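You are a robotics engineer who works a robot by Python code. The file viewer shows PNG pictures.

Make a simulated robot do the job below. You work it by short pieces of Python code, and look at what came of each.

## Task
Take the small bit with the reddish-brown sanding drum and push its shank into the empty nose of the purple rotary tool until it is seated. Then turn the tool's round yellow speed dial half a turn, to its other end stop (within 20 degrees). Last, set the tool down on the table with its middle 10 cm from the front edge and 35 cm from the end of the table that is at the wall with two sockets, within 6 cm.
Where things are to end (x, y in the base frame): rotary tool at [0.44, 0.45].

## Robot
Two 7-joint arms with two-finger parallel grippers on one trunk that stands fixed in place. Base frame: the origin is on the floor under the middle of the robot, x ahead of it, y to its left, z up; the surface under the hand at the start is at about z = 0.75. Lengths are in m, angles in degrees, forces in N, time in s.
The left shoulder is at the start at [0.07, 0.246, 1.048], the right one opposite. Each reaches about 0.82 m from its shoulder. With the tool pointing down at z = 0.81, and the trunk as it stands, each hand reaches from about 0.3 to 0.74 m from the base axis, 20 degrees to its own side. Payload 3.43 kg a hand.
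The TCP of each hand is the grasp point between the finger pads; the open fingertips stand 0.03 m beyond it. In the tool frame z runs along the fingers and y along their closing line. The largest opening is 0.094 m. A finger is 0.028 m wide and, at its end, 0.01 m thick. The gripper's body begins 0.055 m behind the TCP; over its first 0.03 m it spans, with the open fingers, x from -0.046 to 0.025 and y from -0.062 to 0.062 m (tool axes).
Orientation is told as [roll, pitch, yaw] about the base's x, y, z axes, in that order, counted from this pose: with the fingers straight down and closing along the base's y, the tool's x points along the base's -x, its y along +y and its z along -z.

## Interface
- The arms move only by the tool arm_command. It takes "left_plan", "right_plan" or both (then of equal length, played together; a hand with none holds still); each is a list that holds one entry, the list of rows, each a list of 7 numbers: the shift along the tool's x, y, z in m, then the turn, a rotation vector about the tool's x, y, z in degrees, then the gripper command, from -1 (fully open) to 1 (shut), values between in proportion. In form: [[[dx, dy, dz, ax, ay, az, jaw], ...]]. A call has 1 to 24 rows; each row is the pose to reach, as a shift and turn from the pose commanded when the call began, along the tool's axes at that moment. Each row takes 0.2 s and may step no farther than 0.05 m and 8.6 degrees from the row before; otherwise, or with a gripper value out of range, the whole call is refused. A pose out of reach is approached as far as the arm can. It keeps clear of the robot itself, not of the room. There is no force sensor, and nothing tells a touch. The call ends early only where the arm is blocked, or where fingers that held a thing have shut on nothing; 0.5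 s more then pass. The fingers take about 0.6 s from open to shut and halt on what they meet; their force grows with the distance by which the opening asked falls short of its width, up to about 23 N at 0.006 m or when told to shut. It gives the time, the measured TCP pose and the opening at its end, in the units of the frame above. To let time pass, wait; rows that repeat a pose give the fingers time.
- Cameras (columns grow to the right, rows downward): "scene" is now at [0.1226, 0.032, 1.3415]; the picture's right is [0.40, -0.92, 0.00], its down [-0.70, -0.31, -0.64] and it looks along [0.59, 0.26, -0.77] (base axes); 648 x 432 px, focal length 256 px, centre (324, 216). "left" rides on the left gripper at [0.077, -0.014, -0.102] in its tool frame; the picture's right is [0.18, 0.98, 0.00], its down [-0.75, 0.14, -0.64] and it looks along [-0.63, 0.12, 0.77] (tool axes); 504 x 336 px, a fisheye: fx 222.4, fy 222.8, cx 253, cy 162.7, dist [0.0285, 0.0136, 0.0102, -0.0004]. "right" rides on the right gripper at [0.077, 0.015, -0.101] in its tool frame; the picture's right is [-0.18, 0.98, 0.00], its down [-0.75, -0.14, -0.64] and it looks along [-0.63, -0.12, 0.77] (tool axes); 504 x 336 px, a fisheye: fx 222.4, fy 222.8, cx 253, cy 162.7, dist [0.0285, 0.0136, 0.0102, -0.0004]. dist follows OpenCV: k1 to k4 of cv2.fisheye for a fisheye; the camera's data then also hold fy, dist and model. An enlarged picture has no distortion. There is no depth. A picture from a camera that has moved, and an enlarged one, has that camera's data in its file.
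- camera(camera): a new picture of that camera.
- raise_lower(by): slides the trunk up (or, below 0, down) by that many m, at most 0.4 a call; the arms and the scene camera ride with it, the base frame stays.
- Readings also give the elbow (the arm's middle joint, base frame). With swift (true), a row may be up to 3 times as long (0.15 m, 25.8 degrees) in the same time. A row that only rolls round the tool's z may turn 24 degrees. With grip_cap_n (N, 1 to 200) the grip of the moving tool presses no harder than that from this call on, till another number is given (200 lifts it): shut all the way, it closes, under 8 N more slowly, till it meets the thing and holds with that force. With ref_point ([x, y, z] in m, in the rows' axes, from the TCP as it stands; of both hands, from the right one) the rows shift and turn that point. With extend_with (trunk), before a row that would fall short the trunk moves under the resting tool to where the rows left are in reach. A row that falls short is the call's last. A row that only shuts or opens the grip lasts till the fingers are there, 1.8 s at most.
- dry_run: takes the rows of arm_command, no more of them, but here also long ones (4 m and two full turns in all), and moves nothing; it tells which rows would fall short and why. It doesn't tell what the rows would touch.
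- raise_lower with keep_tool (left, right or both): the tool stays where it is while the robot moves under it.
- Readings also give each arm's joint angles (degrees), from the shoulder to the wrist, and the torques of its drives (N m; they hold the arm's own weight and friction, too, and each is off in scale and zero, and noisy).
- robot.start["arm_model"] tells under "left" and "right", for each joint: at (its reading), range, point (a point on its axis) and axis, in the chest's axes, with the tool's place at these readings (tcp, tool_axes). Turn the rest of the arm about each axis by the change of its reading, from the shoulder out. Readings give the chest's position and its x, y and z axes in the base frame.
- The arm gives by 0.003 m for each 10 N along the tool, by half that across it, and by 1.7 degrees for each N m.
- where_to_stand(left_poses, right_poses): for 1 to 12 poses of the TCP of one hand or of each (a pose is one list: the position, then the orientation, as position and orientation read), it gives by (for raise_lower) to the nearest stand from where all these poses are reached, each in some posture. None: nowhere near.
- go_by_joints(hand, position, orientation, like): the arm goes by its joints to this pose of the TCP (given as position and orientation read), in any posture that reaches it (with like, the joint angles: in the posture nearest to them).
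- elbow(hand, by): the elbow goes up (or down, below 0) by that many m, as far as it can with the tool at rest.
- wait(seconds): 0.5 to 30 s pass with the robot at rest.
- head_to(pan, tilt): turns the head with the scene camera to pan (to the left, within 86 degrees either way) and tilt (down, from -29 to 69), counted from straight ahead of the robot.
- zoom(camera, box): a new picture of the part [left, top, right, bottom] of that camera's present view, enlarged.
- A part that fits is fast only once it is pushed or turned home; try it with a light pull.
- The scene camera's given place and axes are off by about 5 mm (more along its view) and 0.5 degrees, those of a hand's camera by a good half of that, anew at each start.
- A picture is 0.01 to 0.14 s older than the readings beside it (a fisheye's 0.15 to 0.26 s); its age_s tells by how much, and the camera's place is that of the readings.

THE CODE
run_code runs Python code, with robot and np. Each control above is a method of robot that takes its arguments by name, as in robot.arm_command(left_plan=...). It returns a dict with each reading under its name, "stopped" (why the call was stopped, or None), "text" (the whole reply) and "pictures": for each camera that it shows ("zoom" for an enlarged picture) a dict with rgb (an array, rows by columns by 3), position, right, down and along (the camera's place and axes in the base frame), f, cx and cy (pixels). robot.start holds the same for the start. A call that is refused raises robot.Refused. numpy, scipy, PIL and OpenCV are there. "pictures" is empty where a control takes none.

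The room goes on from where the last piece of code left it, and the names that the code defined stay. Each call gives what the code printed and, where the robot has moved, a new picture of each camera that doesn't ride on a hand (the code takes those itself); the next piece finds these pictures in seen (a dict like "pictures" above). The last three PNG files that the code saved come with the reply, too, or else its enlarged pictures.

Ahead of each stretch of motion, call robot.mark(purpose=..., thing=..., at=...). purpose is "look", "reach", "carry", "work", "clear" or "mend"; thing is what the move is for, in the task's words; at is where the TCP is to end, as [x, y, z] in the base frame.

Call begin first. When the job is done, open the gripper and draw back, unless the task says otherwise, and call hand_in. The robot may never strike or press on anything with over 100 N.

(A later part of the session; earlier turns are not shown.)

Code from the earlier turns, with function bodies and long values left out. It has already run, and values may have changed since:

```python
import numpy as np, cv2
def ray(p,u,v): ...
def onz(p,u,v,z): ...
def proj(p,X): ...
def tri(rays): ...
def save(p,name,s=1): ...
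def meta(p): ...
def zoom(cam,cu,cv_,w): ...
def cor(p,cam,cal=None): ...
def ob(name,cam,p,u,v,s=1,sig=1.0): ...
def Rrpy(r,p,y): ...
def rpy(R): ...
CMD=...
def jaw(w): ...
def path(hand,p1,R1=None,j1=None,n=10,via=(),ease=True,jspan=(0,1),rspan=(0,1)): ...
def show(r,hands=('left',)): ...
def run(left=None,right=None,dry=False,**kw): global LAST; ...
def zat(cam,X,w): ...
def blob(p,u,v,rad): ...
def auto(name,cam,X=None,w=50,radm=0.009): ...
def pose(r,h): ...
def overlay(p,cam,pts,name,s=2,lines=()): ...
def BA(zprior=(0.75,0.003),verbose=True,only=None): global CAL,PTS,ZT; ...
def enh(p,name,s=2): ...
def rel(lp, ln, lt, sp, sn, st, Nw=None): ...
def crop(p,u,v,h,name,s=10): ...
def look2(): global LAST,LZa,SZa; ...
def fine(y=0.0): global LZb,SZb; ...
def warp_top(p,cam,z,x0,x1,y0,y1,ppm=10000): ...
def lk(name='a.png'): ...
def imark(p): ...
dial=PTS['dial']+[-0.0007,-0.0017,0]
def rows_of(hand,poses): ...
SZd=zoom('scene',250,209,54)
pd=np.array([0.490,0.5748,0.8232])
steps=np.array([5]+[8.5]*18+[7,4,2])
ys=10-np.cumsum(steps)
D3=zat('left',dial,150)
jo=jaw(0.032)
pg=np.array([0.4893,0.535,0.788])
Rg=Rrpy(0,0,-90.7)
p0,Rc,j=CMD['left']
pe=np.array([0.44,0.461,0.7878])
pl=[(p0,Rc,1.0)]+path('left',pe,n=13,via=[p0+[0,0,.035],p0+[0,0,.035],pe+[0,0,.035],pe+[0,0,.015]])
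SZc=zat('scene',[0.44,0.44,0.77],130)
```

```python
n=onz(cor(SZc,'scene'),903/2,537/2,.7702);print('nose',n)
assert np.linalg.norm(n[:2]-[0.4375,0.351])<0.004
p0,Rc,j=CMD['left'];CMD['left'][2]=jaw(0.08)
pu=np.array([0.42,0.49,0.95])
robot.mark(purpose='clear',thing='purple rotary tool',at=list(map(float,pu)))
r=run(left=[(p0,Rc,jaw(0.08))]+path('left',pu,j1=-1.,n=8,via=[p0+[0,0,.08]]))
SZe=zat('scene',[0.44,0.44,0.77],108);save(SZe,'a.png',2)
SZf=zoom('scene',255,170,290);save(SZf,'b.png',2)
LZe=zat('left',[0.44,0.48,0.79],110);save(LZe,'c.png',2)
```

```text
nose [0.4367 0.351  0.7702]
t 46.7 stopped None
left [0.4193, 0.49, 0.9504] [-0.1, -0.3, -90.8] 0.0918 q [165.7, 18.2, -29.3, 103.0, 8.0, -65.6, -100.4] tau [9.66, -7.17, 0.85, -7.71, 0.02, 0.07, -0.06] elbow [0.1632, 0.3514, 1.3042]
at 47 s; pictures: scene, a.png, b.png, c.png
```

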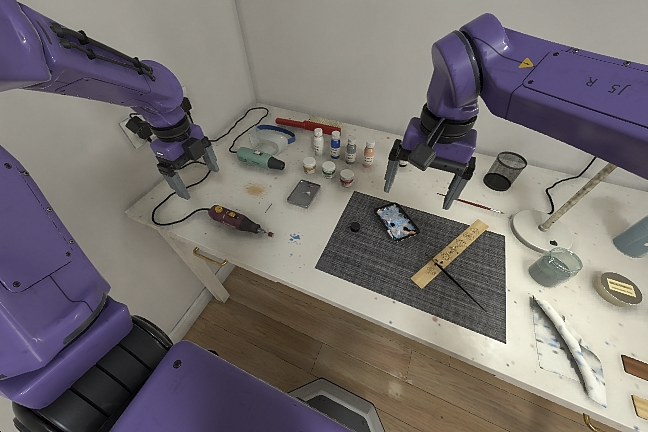

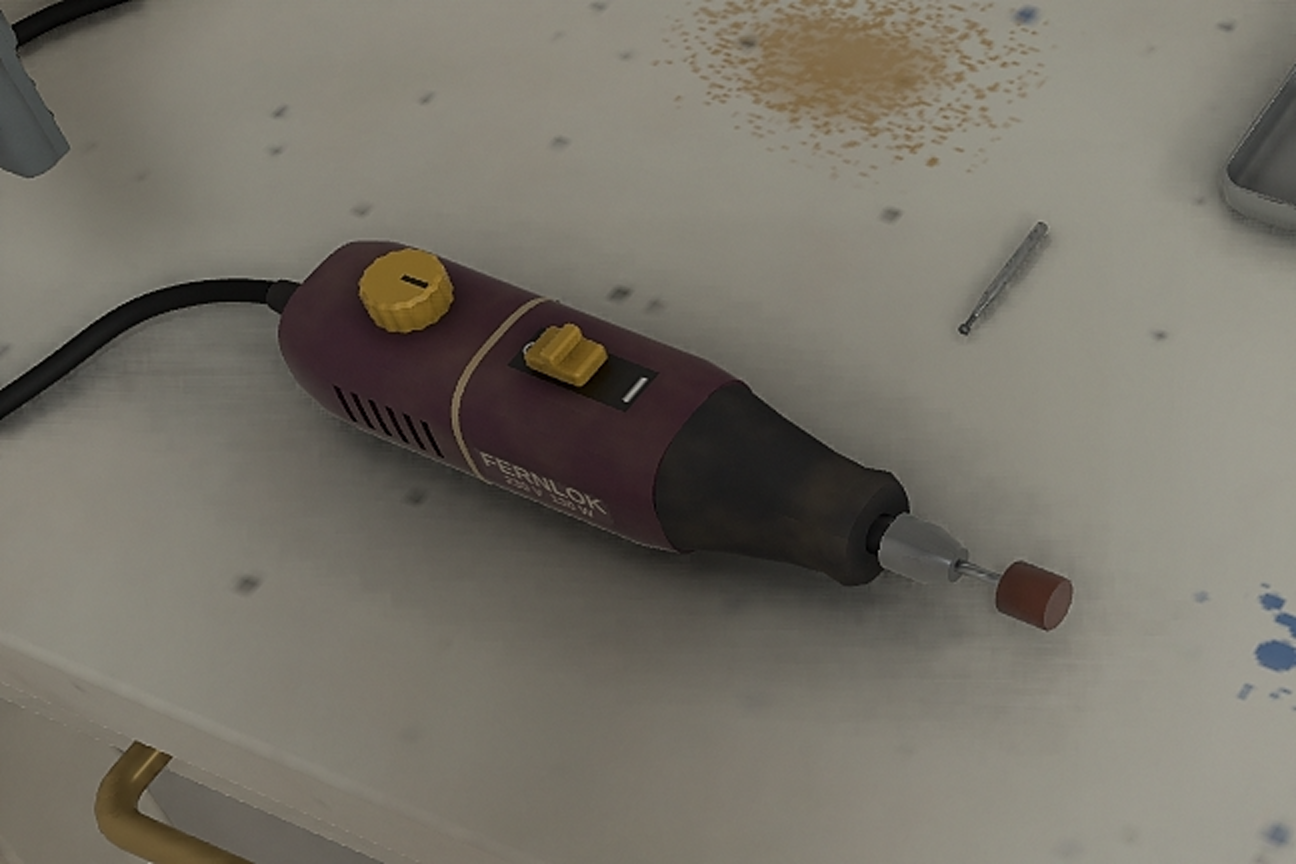

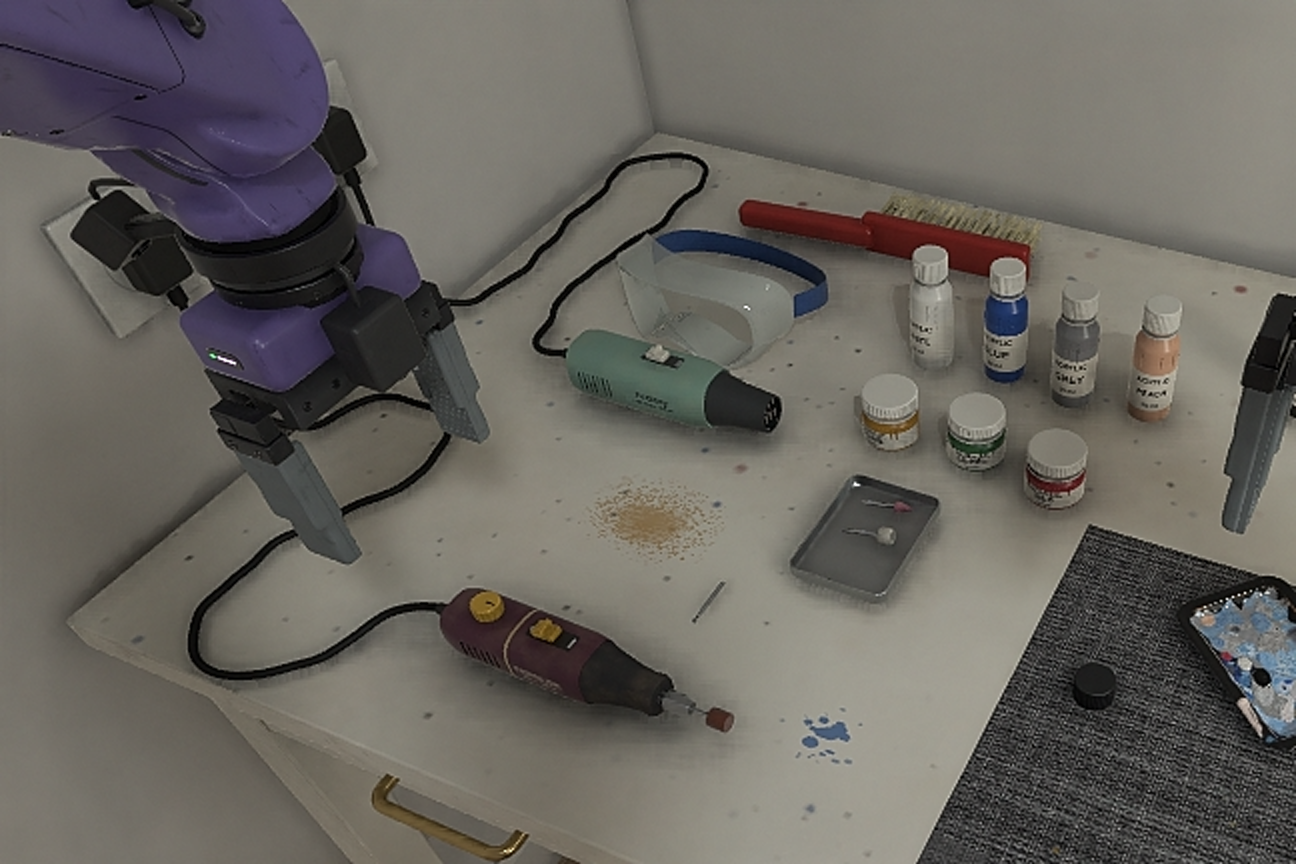

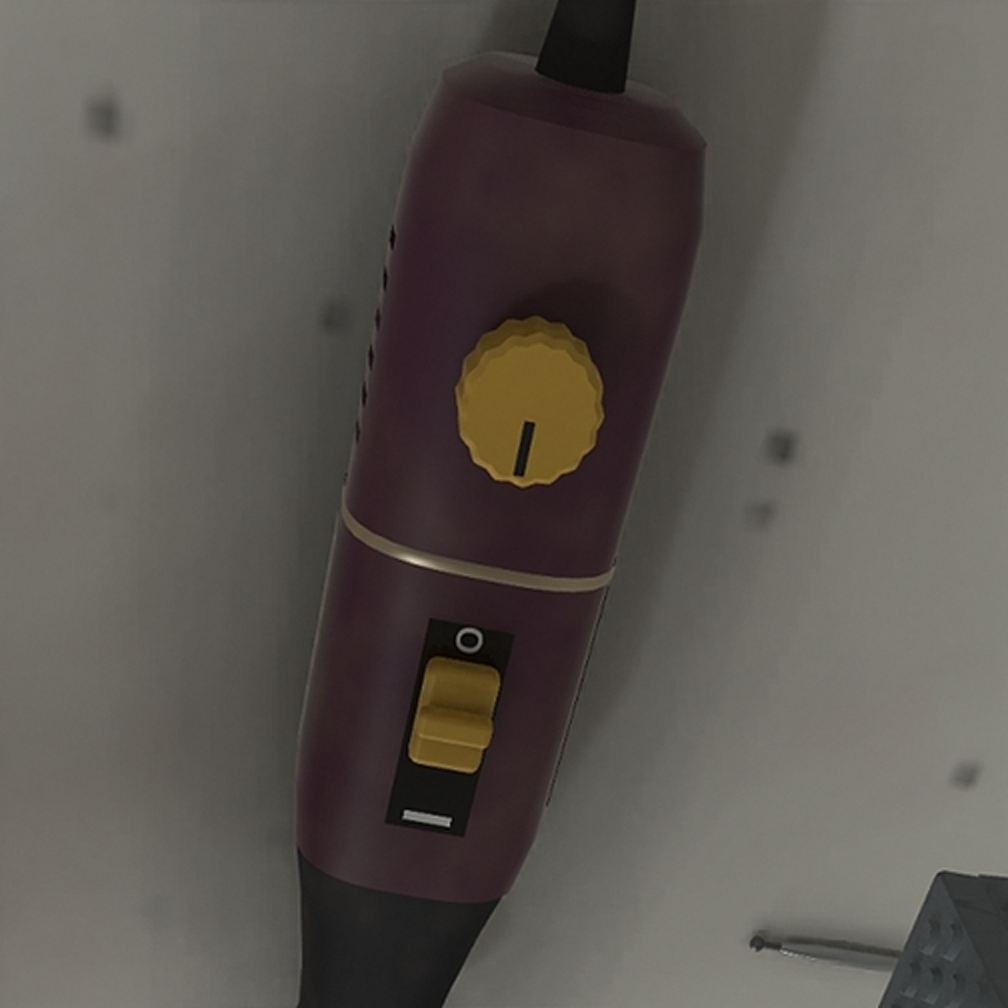

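```python
s=cor(SZe,'scene');n=onz(s,959/2,566/2,.7702);t=onz(s,272/2,293/2,.7702);f=onz(s,1058/2,605/2,.7702)
mid=(n+t)/2;edge=onz(s,200/2,725/2,.7495);corner=onz(cor(SZf,'scene'),68/2,622/2,.7495)
print('middle',mid,'from front edge',mid[0]-edge[0],'from end',corner[1]-mid[1])
sd=cor(SZd,'scene');print('bit stands out now',np.linalg.norm(f-n),'before',np.linalg.norm(onz(sd,905/2,535/2,.7702)-onz(sd,717/2,471/2,.7702)))
l=cor(LZe,'left');m=onz(l,519/2,475/2,.8)-onz(l,530/2,423/2,.8);a=onz(l,427/2,818/2,.791)-onz(l,469/2,639/2,.791)
print('mark vs tool axis, deg',np.degrees(np.arctan2(m[1],m[0])-np.arctan2(a[1],a[0])))
```

```text
middle [0.4389 0.4512 0.7702] from front edge 0.0986534890672745 from end 0.34502391564294155
bit stands out now 0.026684959720044196 before 0.027003127754401685
mark vs tool axis, deg 1.5493073963465904
at 47 s; pictures: none, as the robot has not moved
```

Request:
hand_in()

```text
Handed in.
```

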